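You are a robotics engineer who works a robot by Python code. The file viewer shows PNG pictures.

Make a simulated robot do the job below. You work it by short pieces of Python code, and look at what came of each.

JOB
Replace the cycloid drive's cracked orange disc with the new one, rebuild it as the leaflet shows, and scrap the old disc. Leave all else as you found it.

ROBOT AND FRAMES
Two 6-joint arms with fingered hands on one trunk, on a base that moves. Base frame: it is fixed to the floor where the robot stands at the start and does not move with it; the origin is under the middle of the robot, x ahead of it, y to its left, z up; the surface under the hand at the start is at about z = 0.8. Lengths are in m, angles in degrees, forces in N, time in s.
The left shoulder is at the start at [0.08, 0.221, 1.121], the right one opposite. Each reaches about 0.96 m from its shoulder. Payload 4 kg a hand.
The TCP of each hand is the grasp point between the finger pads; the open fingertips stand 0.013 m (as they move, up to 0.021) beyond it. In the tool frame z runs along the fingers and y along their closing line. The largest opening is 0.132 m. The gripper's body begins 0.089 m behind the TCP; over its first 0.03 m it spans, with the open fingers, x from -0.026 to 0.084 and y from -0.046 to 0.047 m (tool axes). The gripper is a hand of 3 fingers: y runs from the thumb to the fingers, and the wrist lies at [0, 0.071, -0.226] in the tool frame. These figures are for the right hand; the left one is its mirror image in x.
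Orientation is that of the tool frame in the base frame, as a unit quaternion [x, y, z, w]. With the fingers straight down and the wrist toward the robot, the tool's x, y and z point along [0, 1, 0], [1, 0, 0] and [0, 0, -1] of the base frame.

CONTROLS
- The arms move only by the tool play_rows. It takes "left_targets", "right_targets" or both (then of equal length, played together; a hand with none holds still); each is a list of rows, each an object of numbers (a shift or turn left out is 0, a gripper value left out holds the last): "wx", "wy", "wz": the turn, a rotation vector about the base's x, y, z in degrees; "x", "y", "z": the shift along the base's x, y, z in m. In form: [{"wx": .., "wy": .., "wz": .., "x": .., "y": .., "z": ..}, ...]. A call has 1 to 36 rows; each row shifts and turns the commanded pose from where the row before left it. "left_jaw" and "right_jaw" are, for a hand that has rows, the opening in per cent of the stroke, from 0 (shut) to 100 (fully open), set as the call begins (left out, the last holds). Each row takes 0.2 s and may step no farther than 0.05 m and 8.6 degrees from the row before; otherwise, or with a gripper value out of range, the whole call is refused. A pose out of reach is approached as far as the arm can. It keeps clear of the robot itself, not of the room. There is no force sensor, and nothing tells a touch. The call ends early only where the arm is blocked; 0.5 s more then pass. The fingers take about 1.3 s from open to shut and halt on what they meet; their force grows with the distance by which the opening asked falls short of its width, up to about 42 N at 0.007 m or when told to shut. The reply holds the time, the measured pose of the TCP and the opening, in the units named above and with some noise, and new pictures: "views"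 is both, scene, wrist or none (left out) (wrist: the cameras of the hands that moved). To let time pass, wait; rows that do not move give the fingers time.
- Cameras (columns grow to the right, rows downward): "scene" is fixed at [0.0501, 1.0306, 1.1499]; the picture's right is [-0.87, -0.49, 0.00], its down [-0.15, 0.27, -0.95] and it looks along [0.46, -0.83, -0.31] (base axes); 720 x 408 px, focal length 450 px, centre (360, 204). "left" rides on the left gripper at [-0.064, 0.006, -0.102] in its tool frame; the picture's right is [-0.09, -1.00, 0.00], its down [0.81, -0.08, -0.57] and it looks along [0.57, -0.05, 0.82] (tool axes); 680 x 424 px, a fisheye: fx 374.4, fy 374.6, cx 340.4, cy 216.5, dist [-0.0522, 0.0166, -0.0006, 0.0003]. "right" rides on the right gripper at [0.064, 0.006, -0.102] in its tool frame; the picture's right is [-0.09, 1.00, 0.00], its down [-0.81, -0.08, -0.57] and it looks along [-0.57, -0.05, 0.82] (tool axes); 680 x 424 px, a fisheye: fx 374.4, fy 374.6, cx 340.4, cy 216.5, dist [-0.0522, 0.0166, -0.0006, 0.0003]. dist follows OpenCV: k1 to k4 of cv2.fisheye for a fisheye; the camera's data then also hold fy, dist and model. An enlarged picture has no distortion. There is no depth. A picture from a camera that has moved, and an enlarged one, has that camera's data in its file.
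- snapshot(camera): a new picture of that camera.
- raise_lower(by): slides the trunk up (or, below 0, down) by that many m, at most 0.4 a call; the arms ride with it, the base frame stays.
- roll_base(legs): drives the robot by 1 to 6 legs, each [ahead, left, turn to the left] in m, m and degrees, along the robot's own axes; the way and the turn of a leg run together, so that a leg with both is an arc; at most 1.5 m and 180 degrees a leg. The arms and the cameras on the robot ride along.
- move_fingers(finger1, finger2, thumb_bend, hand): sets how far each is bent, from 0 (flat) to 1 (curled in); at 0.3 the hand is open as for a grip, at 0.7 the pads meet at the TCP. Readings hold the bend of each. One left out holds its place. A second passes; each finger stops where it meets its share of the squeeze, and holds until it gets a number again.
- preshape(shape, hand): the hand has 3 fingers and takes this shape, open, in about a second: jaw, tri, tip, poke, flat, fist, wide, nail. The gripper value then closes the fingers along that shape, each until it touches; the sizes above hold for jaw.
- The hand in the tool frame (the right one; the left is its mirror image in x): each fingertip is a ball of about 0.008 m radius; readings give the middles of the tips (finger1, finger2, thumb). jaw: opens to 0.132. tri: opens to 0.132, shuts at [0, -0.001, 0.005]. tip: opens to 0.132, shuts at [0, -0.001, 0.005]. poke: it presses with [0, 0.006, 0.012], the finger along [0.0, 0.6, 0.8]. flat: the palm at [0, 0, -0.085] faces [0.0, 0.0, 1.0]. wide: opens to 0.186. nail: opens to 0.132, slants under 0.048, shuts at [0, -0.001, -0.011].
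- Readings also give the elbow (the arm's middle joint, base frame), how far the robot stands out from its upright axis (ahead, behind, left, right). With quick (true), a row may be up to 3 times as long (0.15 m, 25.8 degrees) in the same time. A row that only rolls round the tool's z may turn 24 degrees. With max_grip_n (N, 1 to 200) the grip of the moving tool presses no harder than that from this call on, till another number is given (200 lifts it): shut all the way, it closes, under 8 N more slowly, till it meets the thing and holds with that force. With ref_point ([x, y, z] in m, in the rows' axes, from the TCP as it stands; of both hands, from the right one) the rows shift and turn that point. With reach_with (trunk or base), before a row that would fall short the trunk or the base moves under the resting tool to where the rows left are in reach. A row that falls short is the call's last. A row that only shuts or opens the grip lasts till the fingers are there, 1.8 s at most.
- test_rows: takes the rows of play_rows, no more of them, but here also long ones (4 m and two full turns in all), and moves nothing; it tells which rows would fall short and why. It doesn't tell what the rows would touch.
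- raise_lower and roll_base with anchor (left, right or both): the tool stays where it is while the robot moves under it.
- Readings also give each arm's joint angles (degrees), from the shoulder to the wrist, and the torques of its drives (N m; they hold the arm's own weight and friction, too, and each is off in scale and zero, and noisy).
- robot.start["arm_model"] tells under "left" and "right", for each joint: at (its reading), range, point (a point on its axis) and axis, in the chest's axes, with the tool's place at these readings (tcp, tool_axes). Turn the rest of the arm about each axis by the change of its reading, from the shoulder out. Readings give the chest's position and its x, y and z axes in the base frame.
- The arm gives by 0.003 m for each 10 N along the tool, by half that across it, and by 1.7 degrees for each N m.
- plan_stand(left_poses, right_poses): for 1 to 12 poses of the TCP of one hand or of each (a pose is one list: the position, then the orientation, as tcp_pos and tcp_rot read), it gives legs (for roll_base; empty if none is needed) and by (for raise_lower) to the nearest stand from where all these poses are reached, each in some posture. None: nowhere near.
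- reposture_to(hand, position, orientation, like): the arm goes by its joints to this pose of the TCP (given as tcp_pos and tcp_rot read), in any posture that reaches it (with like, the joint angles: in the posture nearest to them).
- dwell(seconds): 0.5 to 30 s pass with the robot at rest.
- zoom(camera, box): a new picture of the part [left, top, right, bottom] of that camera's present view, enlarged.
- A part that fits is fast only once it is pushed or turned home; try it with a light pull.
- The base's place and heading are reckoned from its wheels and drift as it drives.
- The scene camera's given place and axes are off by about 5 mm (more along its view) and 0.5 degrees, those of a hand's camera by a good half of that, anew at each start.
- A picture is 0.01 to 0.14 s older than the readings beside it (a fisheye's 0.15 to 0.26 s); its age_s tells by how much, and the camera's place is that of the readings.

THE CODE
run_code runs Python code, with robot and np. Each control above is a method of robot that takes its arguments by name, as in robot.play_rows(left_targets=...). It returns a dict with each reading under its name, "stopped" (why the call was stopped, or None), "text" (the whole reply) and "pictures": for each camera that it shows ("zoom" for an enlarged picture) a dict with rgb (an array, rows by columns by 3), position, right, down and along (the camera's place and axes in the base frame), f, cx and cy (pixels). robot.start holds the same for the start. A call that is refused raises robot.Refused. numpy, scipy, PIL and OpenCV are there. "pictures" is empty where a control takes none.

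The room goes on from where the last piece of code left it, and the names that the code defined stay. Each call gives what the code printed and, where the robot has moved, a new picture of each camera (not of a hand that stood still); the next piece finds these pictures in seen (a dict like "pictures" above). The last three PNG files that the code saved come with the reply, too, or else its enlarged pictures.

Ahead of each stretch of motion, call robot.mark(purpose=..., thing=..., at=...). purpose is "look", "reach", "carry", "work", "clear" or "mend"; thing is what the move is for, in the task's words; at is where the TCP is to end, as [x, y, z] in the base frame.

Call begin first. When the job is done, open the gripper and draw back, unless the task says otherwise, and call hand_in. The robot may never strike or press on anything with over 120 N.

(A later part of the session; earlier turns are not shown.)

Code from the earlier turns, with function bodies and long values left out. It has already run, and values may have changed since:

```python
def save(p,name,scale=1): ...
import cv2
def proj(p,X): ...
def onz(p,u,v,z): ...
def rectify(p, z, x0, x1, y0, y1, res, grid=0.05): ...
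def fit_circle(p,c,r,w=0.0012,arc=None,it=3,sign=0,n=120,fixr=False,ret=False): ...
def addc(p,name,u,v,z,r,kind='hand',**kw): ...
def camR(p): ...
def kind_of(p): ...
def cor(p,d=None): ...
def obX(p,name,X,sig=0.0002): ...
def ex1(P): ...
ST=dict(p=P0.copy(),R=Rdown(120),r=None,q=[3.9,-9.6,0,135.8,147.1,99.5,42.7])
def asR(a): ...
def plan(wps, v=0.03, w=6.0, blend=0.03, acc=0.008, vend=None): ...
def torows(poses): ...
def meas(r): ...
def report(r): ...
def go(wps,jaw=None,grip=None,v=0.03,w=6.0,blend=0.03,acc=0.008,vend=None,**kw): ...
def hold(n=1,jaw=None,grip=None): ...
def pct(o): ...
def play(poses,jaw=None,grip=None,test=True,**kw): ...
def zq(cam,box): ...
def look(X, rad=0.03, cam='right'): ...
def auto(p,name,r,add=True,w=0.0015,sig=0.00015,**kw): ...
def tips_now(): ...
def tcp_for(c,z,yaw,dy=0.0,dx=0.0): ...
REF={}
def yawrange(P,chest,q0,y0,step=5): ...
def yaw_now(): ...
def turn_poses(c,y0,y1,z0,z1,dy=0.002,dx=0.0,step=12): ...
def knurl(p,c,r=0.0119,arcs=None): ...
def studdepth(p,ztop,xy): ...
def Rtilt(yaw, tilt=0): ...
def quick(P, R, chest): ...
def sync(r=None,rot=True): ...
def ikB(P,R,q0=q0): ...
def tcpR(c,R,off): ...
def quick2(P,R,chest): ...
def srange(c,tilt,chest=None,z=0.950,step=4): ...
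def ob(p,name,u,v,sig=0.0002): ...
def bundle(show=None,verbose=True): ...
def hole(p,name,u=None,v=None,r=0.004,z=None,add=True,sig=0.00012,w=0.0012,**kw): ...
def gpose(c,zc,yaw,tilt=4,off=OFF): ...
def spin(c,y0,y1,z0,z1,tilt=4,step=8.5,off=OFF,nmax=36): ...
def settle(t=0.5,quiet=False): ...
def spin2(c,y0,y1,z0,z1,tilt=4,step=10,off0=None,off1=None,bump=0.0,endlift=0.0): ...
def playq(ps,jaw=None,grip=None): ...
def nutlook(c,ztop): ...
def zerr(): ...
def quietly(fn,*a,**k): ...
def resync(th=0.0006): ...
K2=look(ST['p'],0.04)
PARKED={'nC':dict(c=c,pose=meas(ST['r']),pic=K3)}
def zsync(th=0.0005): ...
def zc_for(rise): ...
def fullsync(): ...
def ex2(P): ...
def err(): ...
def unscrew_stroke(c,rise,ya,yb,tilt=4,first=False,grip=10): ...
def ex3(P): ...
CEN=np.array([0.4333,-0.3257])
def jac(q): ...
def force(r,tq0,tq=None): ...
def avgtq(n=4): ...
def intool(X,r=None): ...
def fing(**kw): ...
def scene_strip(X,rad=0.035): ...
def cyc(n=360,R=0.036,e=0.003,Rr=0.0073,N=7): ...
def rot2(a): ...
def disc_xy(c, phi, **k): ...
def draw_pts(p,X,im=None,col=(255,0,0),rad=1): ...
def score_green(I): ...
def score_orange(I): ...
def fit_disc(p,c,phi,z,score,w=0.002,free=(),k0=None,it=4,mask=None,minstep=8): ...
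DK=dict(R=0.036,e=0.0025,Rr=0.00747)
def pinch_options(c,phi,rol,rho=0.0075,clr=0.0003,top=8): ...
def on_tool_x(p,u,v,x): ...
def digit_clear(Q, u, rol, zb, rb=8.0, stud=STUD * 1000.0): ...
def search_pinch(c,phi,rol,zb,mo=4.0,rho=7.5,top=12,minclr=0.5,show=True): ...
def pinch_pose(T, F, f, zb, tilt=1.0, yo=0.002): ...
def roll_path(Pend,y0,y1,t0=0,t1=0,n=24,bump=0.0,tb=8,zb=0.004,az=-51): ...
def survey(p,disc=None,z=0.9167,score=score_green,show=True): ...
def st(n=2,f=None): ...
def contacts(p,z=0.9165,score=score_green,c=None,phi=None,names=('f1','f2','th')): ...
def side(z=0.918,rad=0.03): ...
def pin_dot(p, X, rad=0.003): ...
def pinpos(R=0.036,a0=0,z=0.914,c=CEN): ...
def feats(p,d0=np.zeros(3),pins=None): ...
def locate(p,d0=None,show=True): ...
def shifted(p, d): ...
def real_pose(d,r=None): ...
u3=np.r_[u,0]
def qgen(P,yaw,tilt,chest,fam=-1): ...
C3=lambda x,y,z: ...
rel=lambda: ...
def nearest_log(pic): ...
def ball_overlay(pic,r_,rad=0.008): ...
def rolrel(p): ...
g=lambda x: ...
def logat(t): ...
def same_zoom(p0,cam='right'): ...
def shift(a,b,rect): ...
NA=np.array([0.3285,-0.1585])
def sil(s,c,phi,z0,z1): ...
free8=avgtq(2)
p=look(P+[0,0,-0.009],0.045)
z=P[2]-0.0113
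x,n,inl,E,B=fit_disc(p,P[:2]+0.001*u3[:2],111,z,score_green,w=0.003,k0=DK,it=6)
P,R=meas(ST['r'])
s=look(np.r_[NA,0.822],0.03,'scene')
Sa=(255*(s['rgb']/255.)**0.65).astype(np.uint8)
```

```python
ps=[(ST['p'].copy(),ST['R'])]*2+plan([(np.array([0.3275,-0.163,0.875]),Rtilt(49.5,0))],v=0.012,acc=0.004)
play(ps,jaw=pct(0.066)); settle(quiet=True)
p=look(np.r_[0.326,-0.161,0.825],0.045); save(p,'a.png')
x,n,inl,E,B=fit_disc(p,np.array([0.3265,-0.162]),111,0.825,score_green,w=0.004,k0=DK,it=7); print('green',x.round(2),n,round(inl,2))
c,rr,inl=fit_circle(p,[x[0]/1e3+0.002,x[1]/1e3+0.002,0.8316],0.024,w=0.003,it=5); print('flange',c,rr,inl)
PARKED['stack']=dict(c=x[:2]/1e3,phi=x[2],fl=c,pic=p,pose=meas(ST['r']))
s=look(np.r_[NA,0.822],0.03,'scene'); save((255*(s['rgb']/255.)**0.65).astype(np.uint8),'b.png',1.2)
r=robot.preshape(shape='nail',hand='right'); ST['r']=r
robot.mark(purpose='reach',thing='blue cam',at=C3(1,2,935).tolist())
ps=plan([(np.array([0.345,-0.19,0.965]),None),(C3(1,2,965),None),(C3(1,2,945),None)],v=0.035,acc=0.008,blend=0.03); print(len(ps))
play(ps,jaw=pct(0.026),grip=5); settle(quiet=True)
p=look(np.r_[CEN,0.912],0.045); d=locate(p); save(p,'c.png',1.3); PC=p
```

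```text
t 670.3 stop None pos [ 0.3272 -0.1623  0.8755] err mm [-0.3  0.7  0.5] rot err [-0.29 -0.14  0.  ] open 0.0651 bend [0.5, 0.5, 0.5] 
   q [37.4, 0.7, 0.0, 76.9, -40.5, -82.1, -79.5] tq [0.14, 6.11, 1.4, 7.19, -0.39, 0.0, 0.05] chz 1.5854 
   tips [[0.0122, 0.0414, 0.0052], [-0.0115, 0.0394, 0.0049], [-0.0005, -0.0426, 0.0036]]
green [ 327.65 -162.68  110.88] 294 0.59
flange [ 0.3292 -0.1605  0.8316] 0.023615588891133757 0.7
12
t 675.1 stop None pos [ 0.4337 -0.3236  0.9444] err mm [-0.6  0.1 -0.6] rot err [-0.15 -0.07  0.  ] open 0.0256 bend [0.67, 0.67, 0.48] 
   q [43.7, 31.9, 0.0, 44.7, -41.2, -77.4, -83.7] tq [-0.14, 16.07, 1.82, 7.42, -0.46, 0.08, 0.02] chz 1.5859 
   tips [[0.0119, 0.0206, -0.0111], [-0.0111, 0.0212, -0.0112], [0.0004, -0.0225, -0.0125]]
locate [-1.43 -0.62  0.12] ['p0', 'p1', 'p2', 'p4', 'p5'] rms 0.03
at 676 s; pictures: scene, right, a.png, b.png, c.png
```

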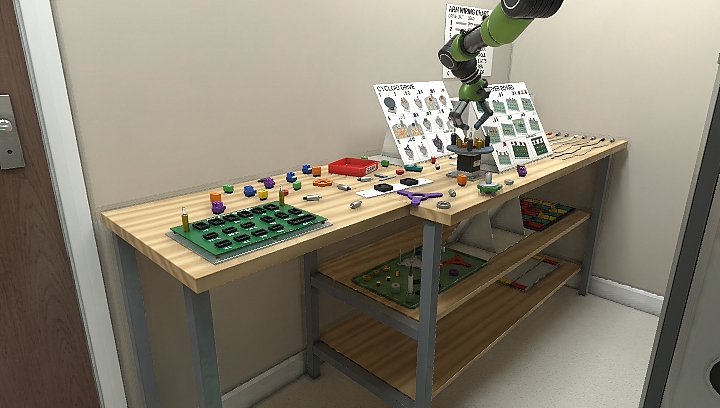

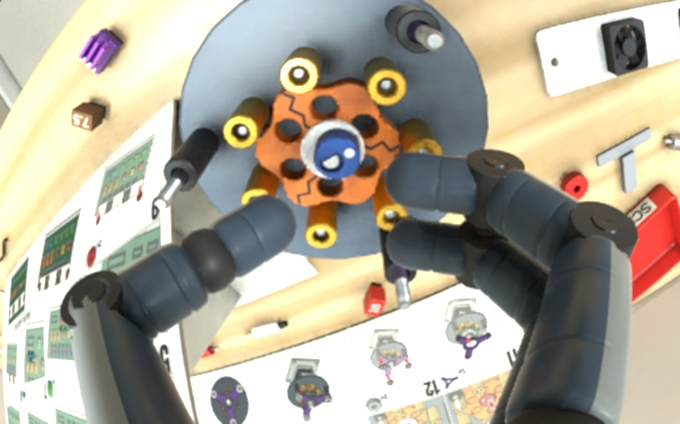

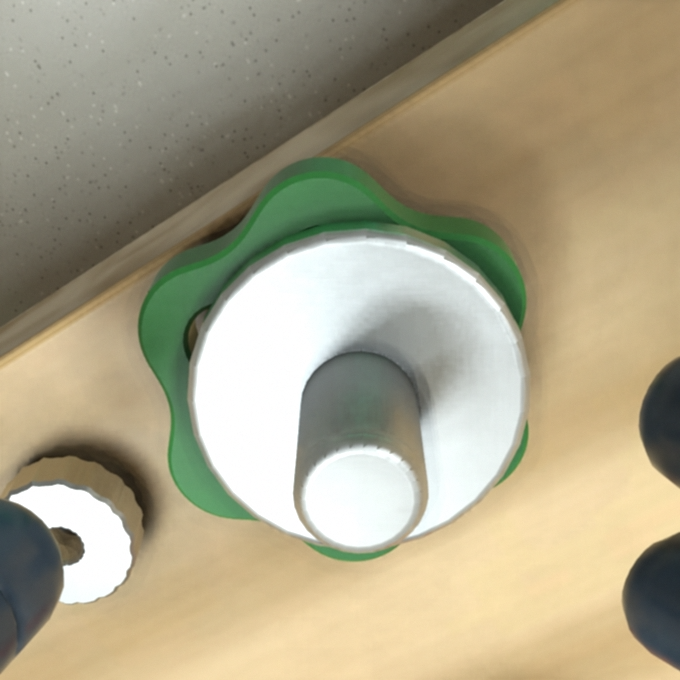

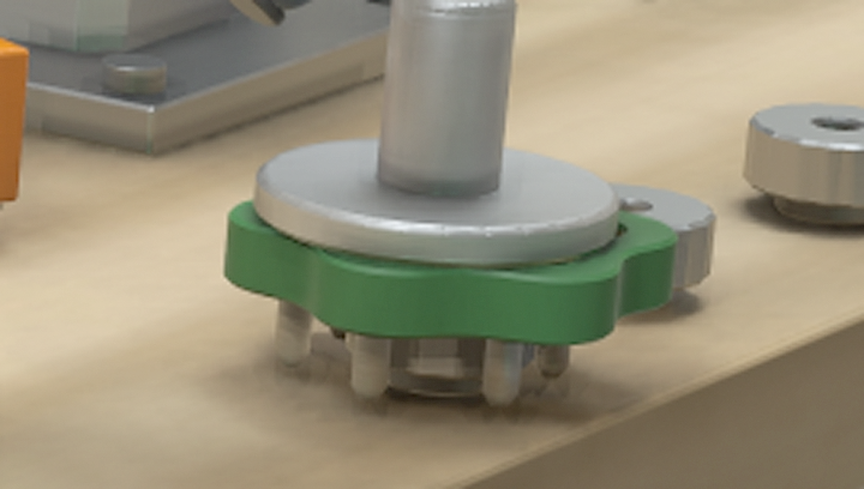

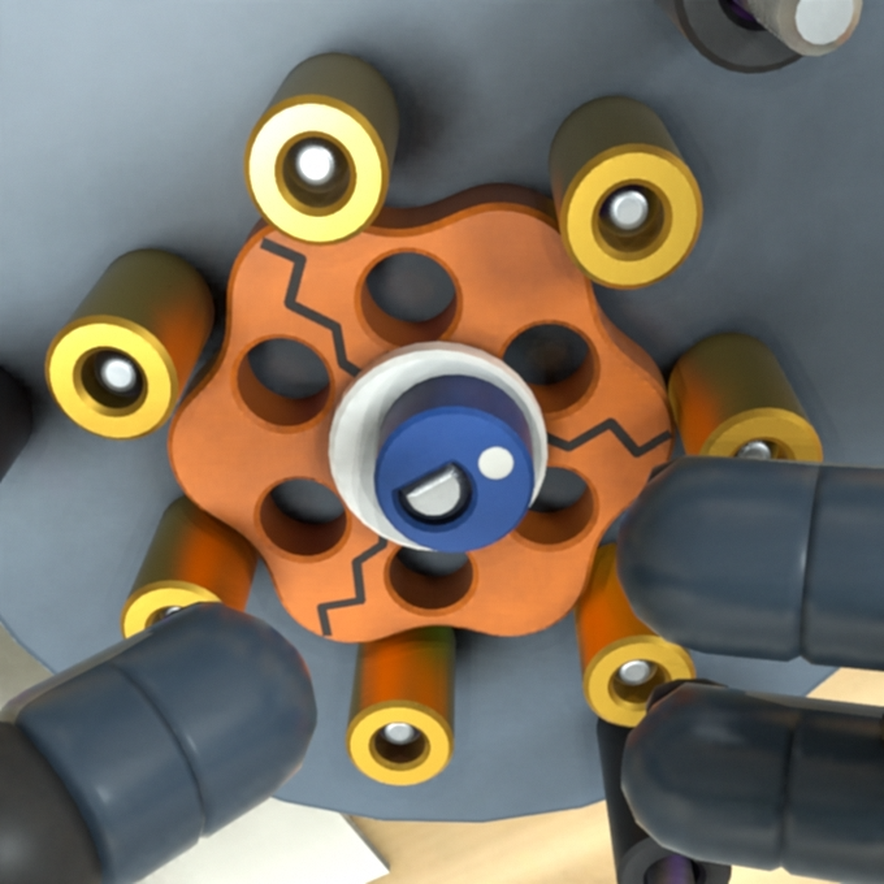

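```python
q=shifted(PC,d)
cb,rr,inl=fit_circle(q,[CEN[0]+0.0006,CEN[1]+0.0024,0.9167],0.0084,w=0.0012); print('cam',((cb[:2]-CEN)*1e3).round(2),rr,inl)
dot=onz(q,496/1.3,463/1.3,0.9167); cd,r2,inl=fit_circle(q,dot,0.0019,w=0.0007); print('dot',((cd[:2]-CEN)*1e3).round(2),r2,inl,'dir',np.degrees(np.arctan2(*(cd-cb)[1::-1])))
cw,r3,inl=fit_circle(q,[CEN[0],CEN[1],0.9067],0.0125,w=0.0012); print('washer',((cw[:2]-CEN)*1e3).round(2),r3,inl)
x,n,inl,E,B=fit_disc(q,CEN-[0.0006,0.0024],78,0.9037,score_orange,w=0.002,k0=DK); print('orange',(x[:2]-CEN*1e3).round(2),x[2].round(1),n,inl); OC,OPHI=x[:2]/1e3,x[2]
z=shifted(look(np.r_[CEN,0.914]+d,0.016),d); im=rectify(z,0.9167,CEN[0]-0.014,CEN[0]+0.014,CEN[1]-0.014,CEN[1]+0.014,0.00004,grid=0.005); save(im,'a.png'); REF['cam_seated']=z
save(side(0.912),'b.png',1.4)
```

```text
cam [0.9  2.59] 0.008931874277806501 0.9083333333333333
dot [2.58 7.42] 0.0019313766430373027 1.0 dir 70.9018778320209
washer [0.57 0.07] 0.012955517183896342 0.875
orange [-0.78 -1.09] 77.0 290 0.4862068965517241
at 676 s; pictures: a.png, b.png
```

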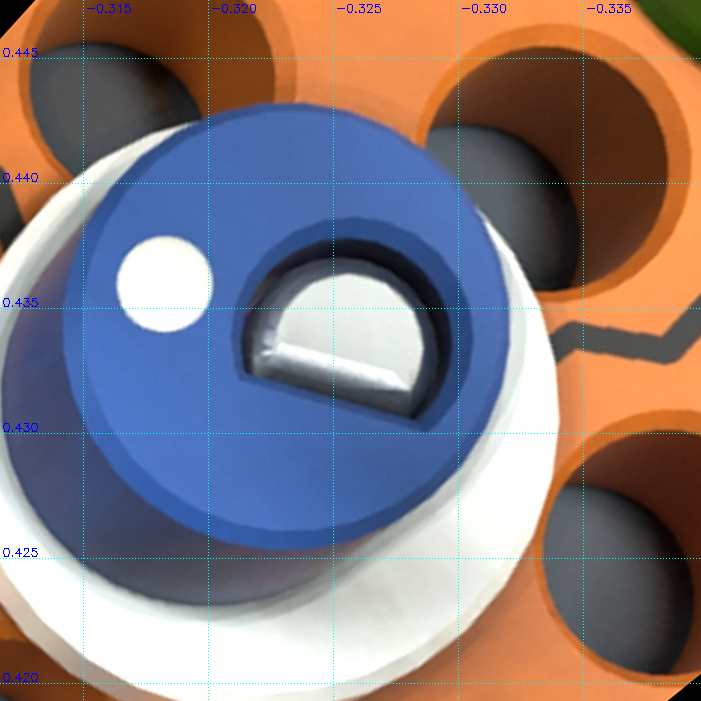

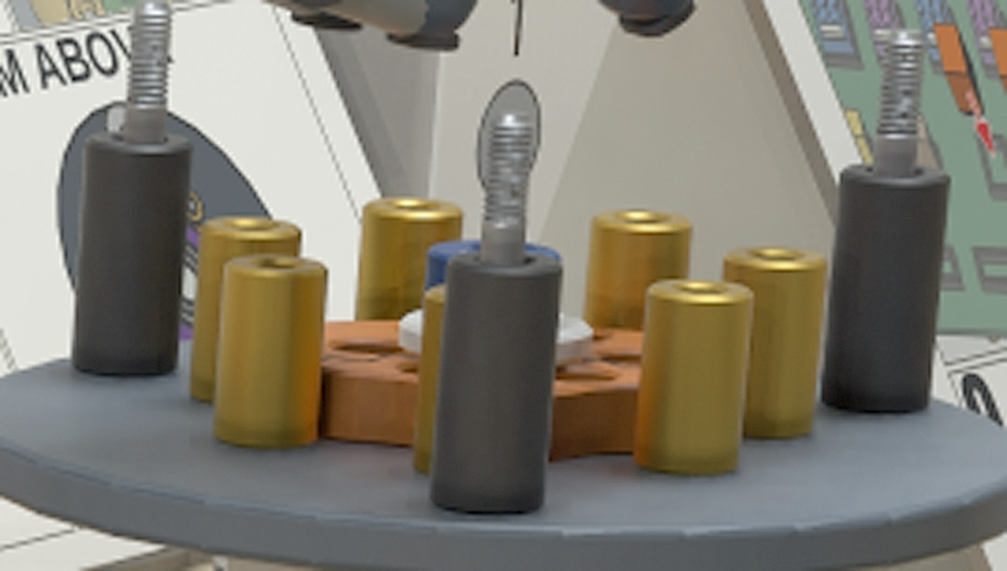

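```python
P,R=meas(ST['r']); s=look(P+[0,0,0.002],0.03,'scene'); im=ball_overlay(s,ST['r'])
for X,col in ((P,(0,255,0)),(np.r_[CEN,0.9167],(0,0,255))):
    u,v=proj(s,X)[0]; cv2.drawMarker(im,(int(u),int(v)),col,cv2.MARKER_CROSS,12,1)
for t in ([0.012,0.021,0],[-0.012,0.021,0],[0,-0.0225,0],[0.012,0.042,0]):
    u,v=proj(s,P+R@t)[0]; cv2.drawMarker(im,(int(u),int(v)),(255,255,0),cv2.MARKER_CROSS,8,1)
save(im,'b.png',1.6); print(s['f']/np.linalg.norm(P-s['position'])/1e3*1.6,'px/mm')
```

```text
8.044832239134172 px/mm
at 676 s; pictures: b.png
```

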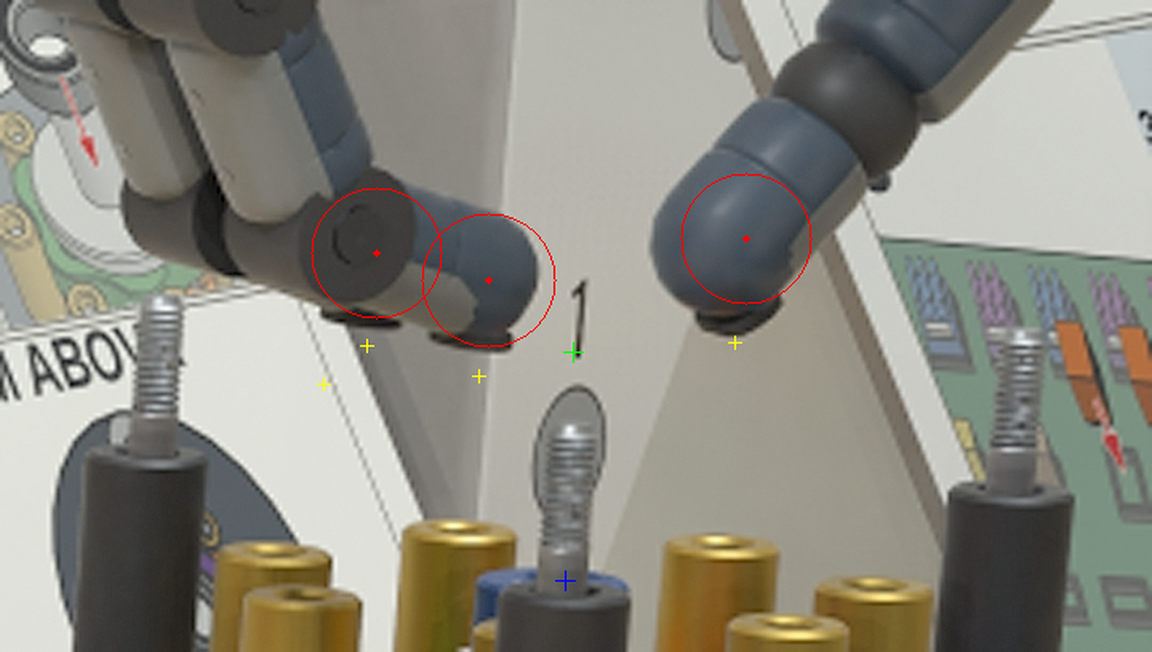

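```python
free9=avgtq(2)
robot.mark(purpose='reach',thing='blue cam',at=C3(-2.4,-1.0,910).tolist())
go([(C3(-2.6,-1.4,910.3),None)],jaw=pct(0.018),v=0.01,acc=0.004,vend=0.002); settle(quiet=True); print(rel(),force(ST['r'],free9)[0],ST['r']['right_fingertips'])
p=look(np.r_[CEN,0.915],0.045); d=locate(p); save(ball_overlay(p,ST['r']),'a.png')
c,rr,inl=fit_circle(p,np.r_[cb[:2]+d[:2],0.9167+d[2]],0.00893,w=0.001); print('cam in tool',intool(c),rr,inl)
save(side(0.917),'b.png',1.4)
```

```text
t 678.6 stop None pos [ 0.4319 -0.3284  0.9092] err mm [ 1.2 -1.3 -1.1] rot err [-0.25 -0.03  0.  ] open 0.0176 bend [0.7, 0.7, 0.5] 
   q [44.1, 37.7, 0.0, 28.0, -43.6, -69.0, -76.2] tq [0.33, 15.92, 1.46, 6.52, -0.61, -0.06, 0.12] chz 1.5859 
   tips [[0.0121, 0.0169, -0.0097], [-0.0128, 0.0173, -0.0106], [0.0, -0.0178, -0.0114]]
[ -1.4  -2.6 909.2] [1.2 0.1 0.5] [[0.0121, 0.0169, -0.0097], [-0.0128, 0.0173, -0.0106], [-0.0002, -0.0181, -0.0109]]
locate [-0.86  0.76  1.12] ['p0', 'p1', 'p4', 'p5'] rms 0.07
cam in tool [ 3.1  5.3 -8.7] 0.00883608772842075 0.9166666666666666
at 679 s; pictures: scene, right, a.png, b.png
```

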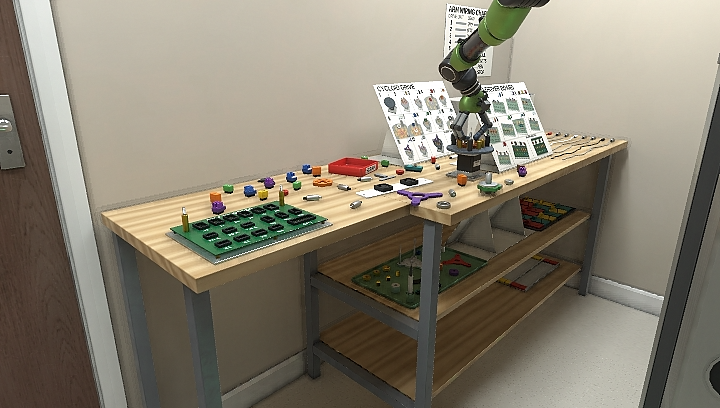

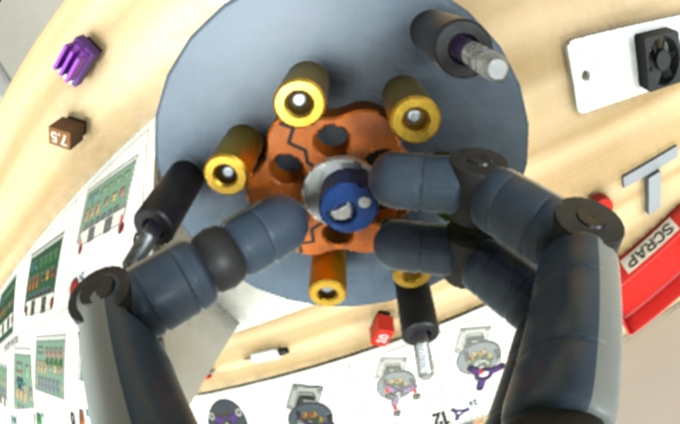

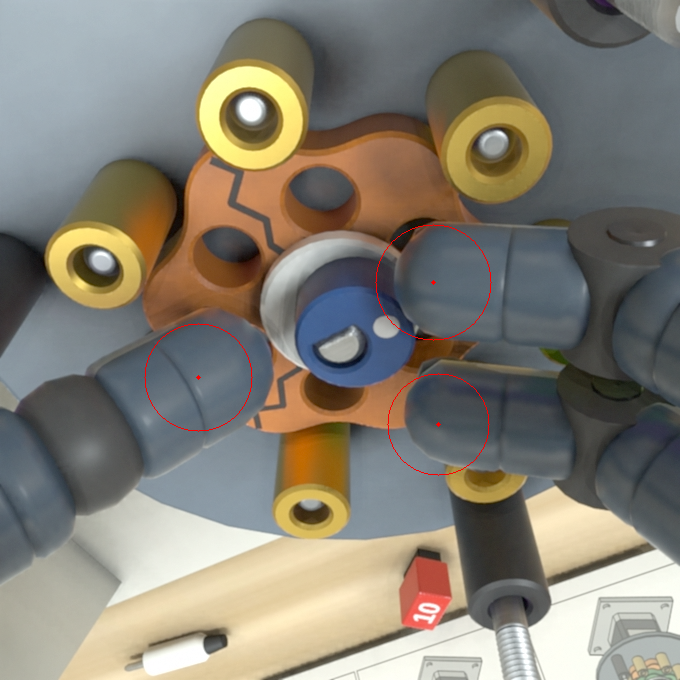

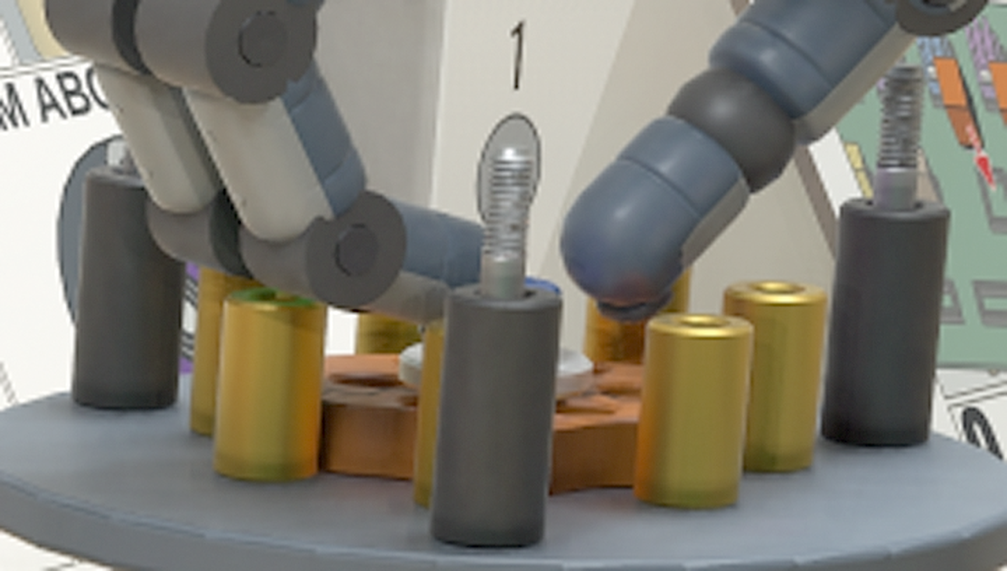

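```python
go([(C3(-4.0,1.0,911.3),None)],v=0.003,acc=0.002); settle(quiet=True)
p=look(np.r_[CEN,0.915],0.045); d=locate(p); c,rr,inl=fit_circle(p,np.r_[cb[:2]+d[:2],0.9167+d[2]],0.00893,w=0.001); ct=intool(c); print(rel(),'cam in tool',ct,rr,inl)
if abs(ct[0])<1.2:
    hold(1,jaw=0,grip=5); settle(quiet=True); print(rel(),force(ST['r'],free9)[0],ST['r']['right_opening'],ST['r']['right_fingertips'])
p=look(np.r_[CEN,0.915],0.03); save(ball_overlay(p,ST['r']),'a.png')
save(side(0.917),'b.png',1.4)
```

```text
t 680.2 stop None pos [ 0.4286 -0.3243  0.9096] err mm [-0.7  0.4 -1.7] rot err [-0.47  0.05 -0.1 ] open 0.0179 bend [0.7, 0.7, 0.49] 
   q [44.1, 36.1, 0.0, 31.0, -43.3, -70.1, -77.2] tq [0.96, 15.71, 1.61, 6.59, -0.53, -0.07, 0.08] chz 1.5859 
   tips [[0.0121, 0.0169, -0.0097], [-0.0128, 0.0173, -0.0106], [-0.0003, -0.0183, -0.0133]]
locate [0.33 0.77 1.38] ['p1', 'p4', 'p5'] rms 0.04
[ -4.6   1.4 909.6] cam in tool [-2.8  5.1 -8.5] 0.008863757956016446 0.8833333333333333
at 681 s; pictures: scene, a.png, b.png
```

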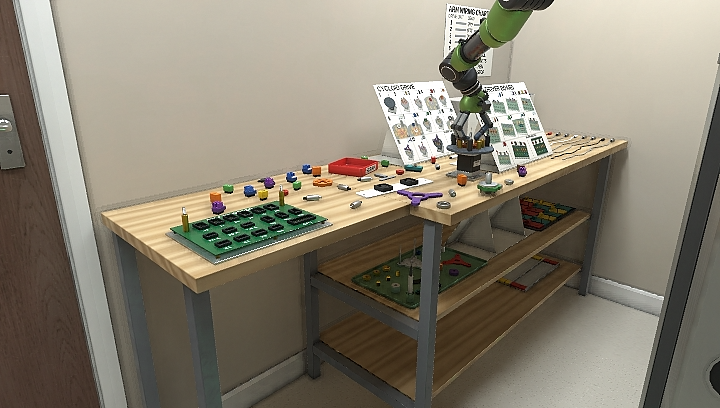

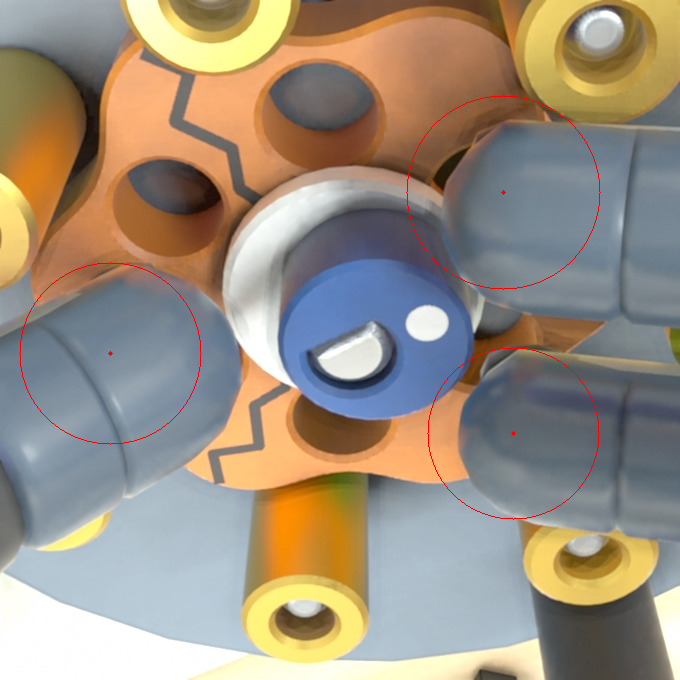

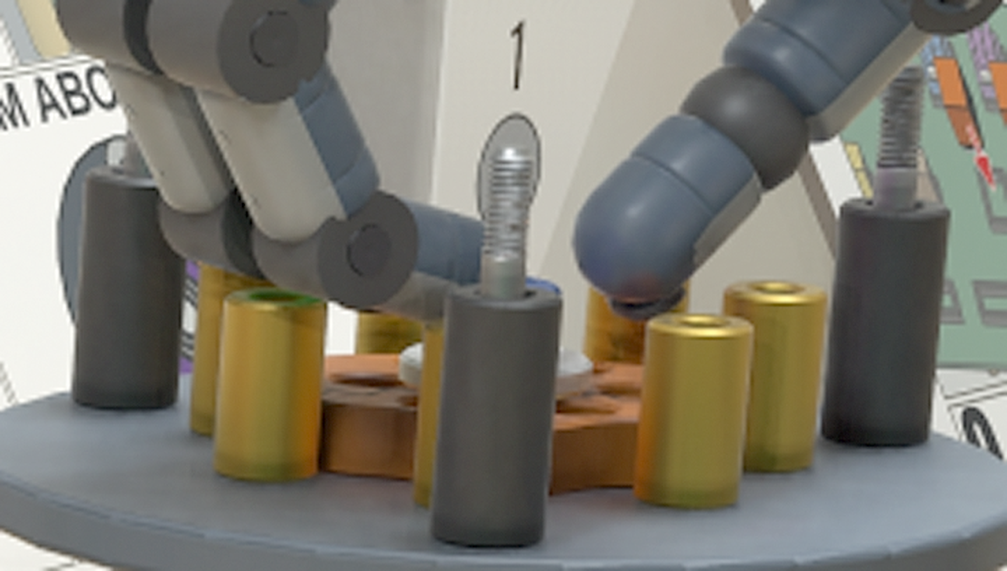

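```python
go([(C3(-2.8,0.0,911.3),None)],v=0.003,acc=0.002); settle(quiet=True)
p=look(np.r_[CEN,0.915],0.045); d=locate(p); c,rr,inl=fit_circle(p,np.r_[cb[:2]+d[:2],0.9167+d[2]],0.00893,w=0.0015); ct=intool(c); print(rel(),'cam in tool',ct,rr,inl)
if abs(ct[0])<1.2:
    hold(1,jaw=0,grip=5); settle(quiet=True); print(rel(),force(ST['r'],free9)[0],ST['r']['right_opening'],ST['r']['right_fingertips'])
p=look(np.r_[CEN,0.915],0.03); save(ball_overlay(p,ST['r']),'a.png')
save(side(0.917),'b.png',1.4)
```

```text
t 681.4 stop None pos [ 0.4297 -0.3261  0.9108] err mm [-0.8 -0.4 -0.5] rot err [-0.36  0.01 -0.1 ] open 0.0175 bend [0.7, 0.7, 0.49] 
   q [44.1, 36.7, 0.0, 29.9, -43.4, -69.7, -76.8] tq [1.0, 16.63, 1.42, 5.96, -0.58, 0.14, 0.12] chz 1.5859 
   tips [[0.0121, 0.0169, -0.0097], [-0.0128, 0.0173, -0.0106], [0.0006, -0.0178, -0.0121]]
locate [-1.06  1.1   1.28] ['p1', 'p4', 'p5'] rms 0.08
[ -3.5  -0.5 910.9] cam in tool [ 0.5  5.2 -7.1] 0.008854795758592198 0.9166666666666666
t 683.3 stop None pos [ 0.4302 -0.3256  0.9105] err mm [-0.3  0.1 -0.8] rot err [-0.25 -0.03 -0.1 ] open 0.0047 bend [0.74, 0.72, 0.57] 
   q [44.1, 36.7, 0.0, 29.9, -43.2, -69.6, -76.9] tq [1.28, 17.23, 1.55, 7.26, -0.95, -0.04, 0.11] chz 1.5859 
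   tips [[0.0124, 0.0099, -0.0112], [-0.0117, 0.0132, -0.0096], [-0.0001, -0.0099, -0.0124]]
[ -3.1   0.1 910.5] [ 1.6  2.  -0.5] 0.0043 [[0.0124, 0.0099, -0.0112], [-0.0117, 0.0132, -0.0096], [-0.0001, -0.0099, -0.0124]]
at 684 s; pictures: scene, right, a.png, b.png
```

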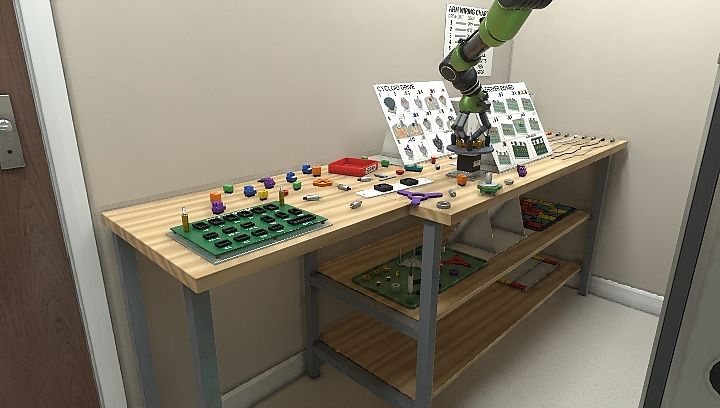

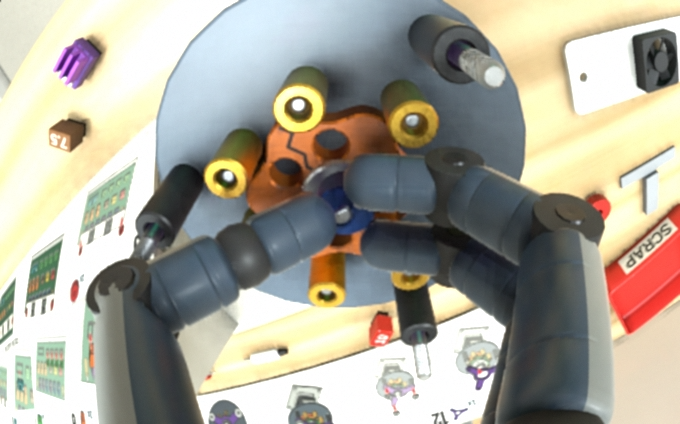

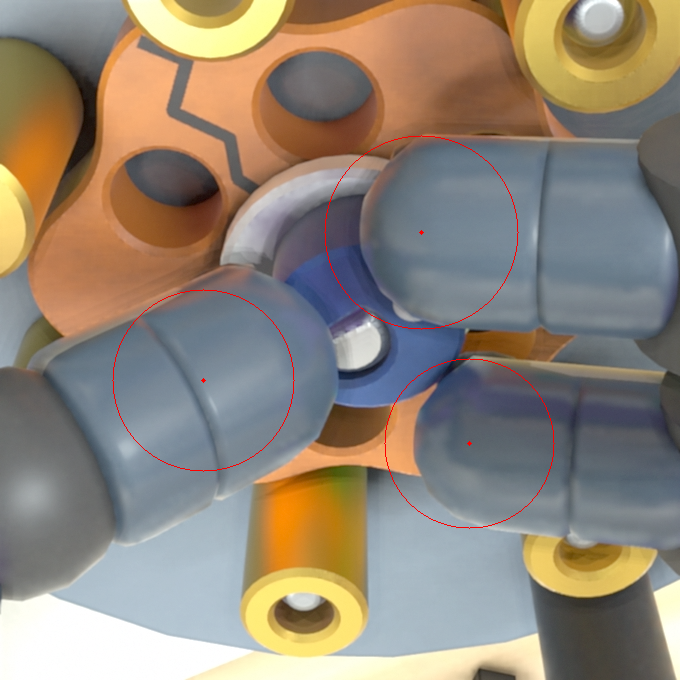

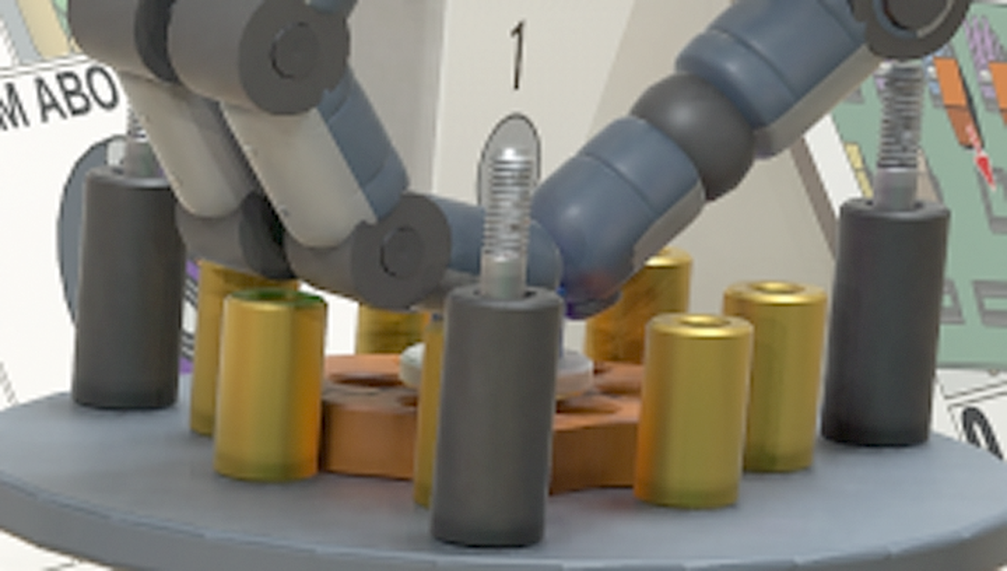

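```python
robot.mark(purpose='carry',thing='blue cam',at=[0.365,-0.10,0.806])
K0=zq('right',[260,130,430,290])
go([(C3(-2.1,0.9,913),None),(C3(-2.1,0.9,926),None)],v=0.003,acc=0.002,blend=0.001); settle(quiet=True); print(rel(),force(ST['r'],free9)[0],ST['r']['right_opening'],ST['r']['right_fingertips'])
K1=zq('right',[260,130,430,290]); save(np.hstack([K0['rgb'],K1['rgb']]),'a.png')
save(side(0.922),'b.png',1.4)
```

```text
t 685.5 stop None pos [ 0.4328 -0.3259  0.9253] err mm [ 1.6 -1.1 -0.7] rot err [-0.25 -0.03 -0.1 ] open 0.0042 bend [0.74, 0.73, 0.57] 
   q [44.0, 34.2, 0.0, 37.2, -42.1, -73.3, -80.3] tq [-0.27, 15.87, 1.54, 7.3, -0.43, -0.01, 0.02] chz 1.5859 
   tips [[0.0126, 0.0092, -0.0106], [-0.0121, 0.0117, -0.0091], [0.0008, -0.0115, -0.0121]]
[ -0.6   0.1 925.3] [ 0.2 -0.2  0.3] 0.0042 [[0.0126, 0.0092, -0.0106], [-0.0121, 0.0117, -0.0091], [0.0008, -0.0115, -0.0121]]
at 686 s; pictures: scene, right, a.png, b.png
```

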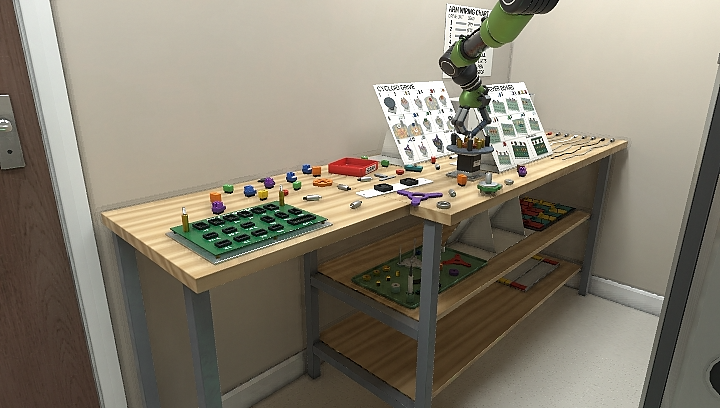

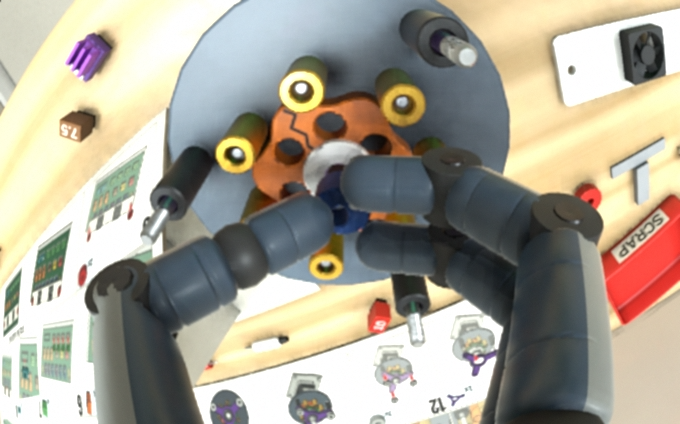

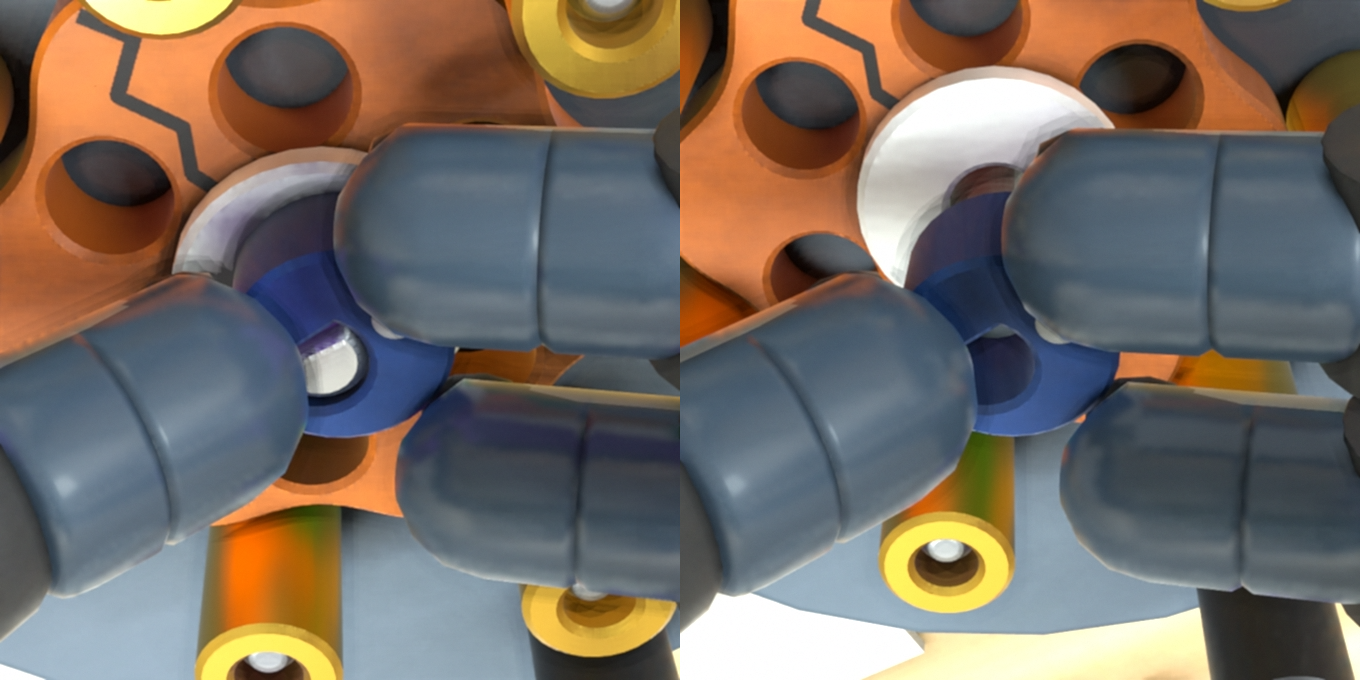

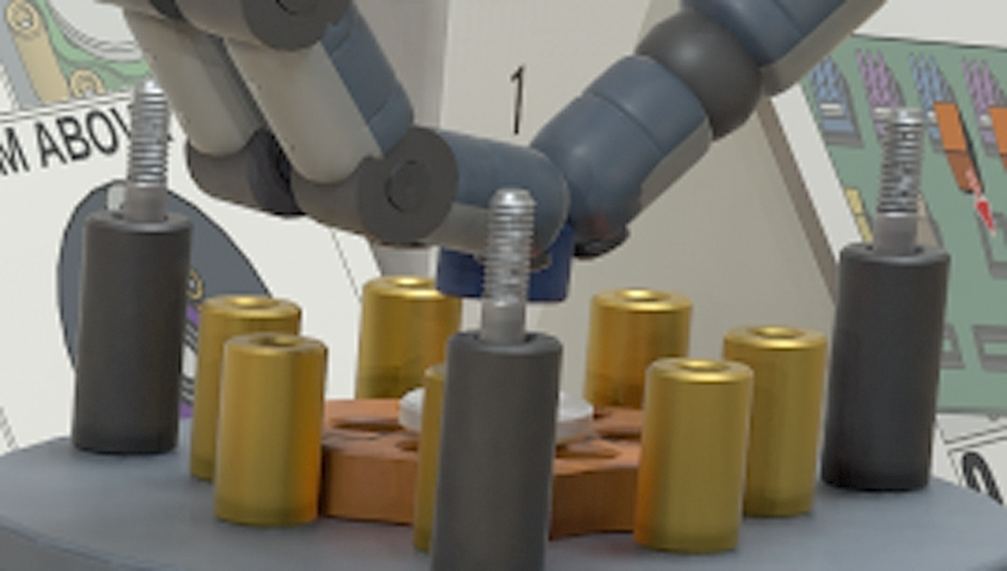

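```python
CAMP=np.array([0.472,-0.135]); T=CAMP-0.0045*u3[:2]
ps=plan([(C3(-2,1,958),None),(np.r_[0.46,-0.21,0.955],None),(np.r_[T,0.88],None),(np.r_[T,0.8085],None)],v=0.028,acc=0.006,blend=0.025,vend=0.003); print(len(ps))
play(ps); settle(quiet=True); P,R=meas(ST['r']); print(P)
K2=zq('right',[260,130,430,290]); save(np.hstack([K1['rgb'],K2['rgb']]),'a.png')
s=look(np.r_[CAMP,0.812],0.03,'scene'); save((255*(s['rgb']/255.)**0.65).astype(np.uint8),'b.png',1.4)
```

```text
19
right hand would fall short: row 17, 18 (row 17: the arm is stretched; short by 0.004 m and 0.0 degrees; the last pose is in reach with the trunk moved by -0.1 m; with reach_with the robot looks for a place from which the rows are in reach)
right fingertips at the last pose, as now bent (base frame): [[0.466, -0.124, 0.819], [0.486, -0.137, 0.818], [0.462, -0.147, 0.82]]
Traceback (most recent call last):
  File "code205", line 3, in <module>
    play(ps); settle(quiet=True); P,R=meas(ST['r']); print(P)
    ~~~~^^^^
  File "code15", line 8, in play
    if test!='warn': raise RuntimeError('test_rows')
                     ^^^^^^^^^^^^^^^^^^^^^^^^^^^^^^^
RuntimeError: test_rows
at 686 s; pictures: scene
```

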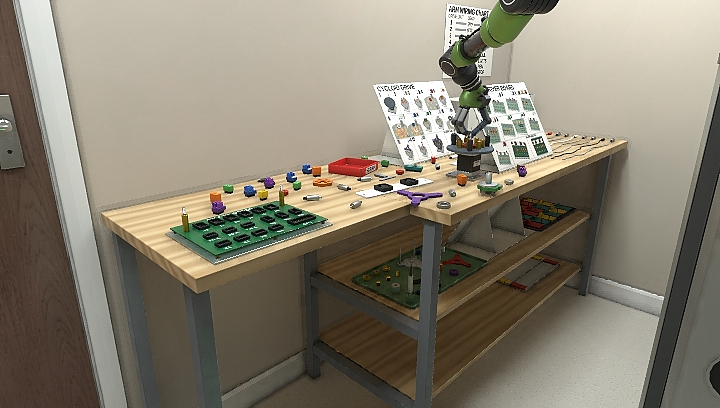

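```python
CAMP=np.array([0.357,-0.062]); T=CAMP-0.0045*u3[:2]
robot.mark(purpose='carry',thing='blue cam',at=[T[0],T[1],0.806])
ps=plan([(C3(-2,1,958),None),(np.r_[0.40,-0.20,0.955],None),(np.r_[T,0.88],None),(np.r_[T,0.8085],None)],v=0.028,acc=0.006,blend=0.025,vend=0.003); print(len(ps))
play(ps); settle(quiet=True); P,R=meas(ST['r']); print(P)
K2=zq('right',[260,130,430,290]); save(np.hstack([K1['rgb'],K2['rgb']]),'a.png')
s=look(np.r_[CAMP,0.812],0.03,'scene'); save((255*(s['rgb']/255.)**0.65).astype(np.uint8),'b.png',1.4)
```

```text
21
t 691.3 stop None pos [ 0.3534 -0.0653  0.8061] err mm [-0.7  0.1 -2.4] rot err [-0.25 -0.03 -0.1 ] open 0.0038 bend [0.74, 0.73, 0.57] 
   q [21.5, 1.9, 0.0, 63.1, -38.1, -82.0, -59.8] tq [0.04, 6.25, 1.45, 6.44, -0.39, -0.15, 0.01] chz 1.5853 
   tips [[0.0122, 0.0087, -0.0103], [-0.0121, 0.0117, -0.0091], [-0.0009, -0.01, -0.0112]]
[ 0.3537 -0.0653  0.8065]
at 692 s; pictures: scene, right, a.png, b.png
```

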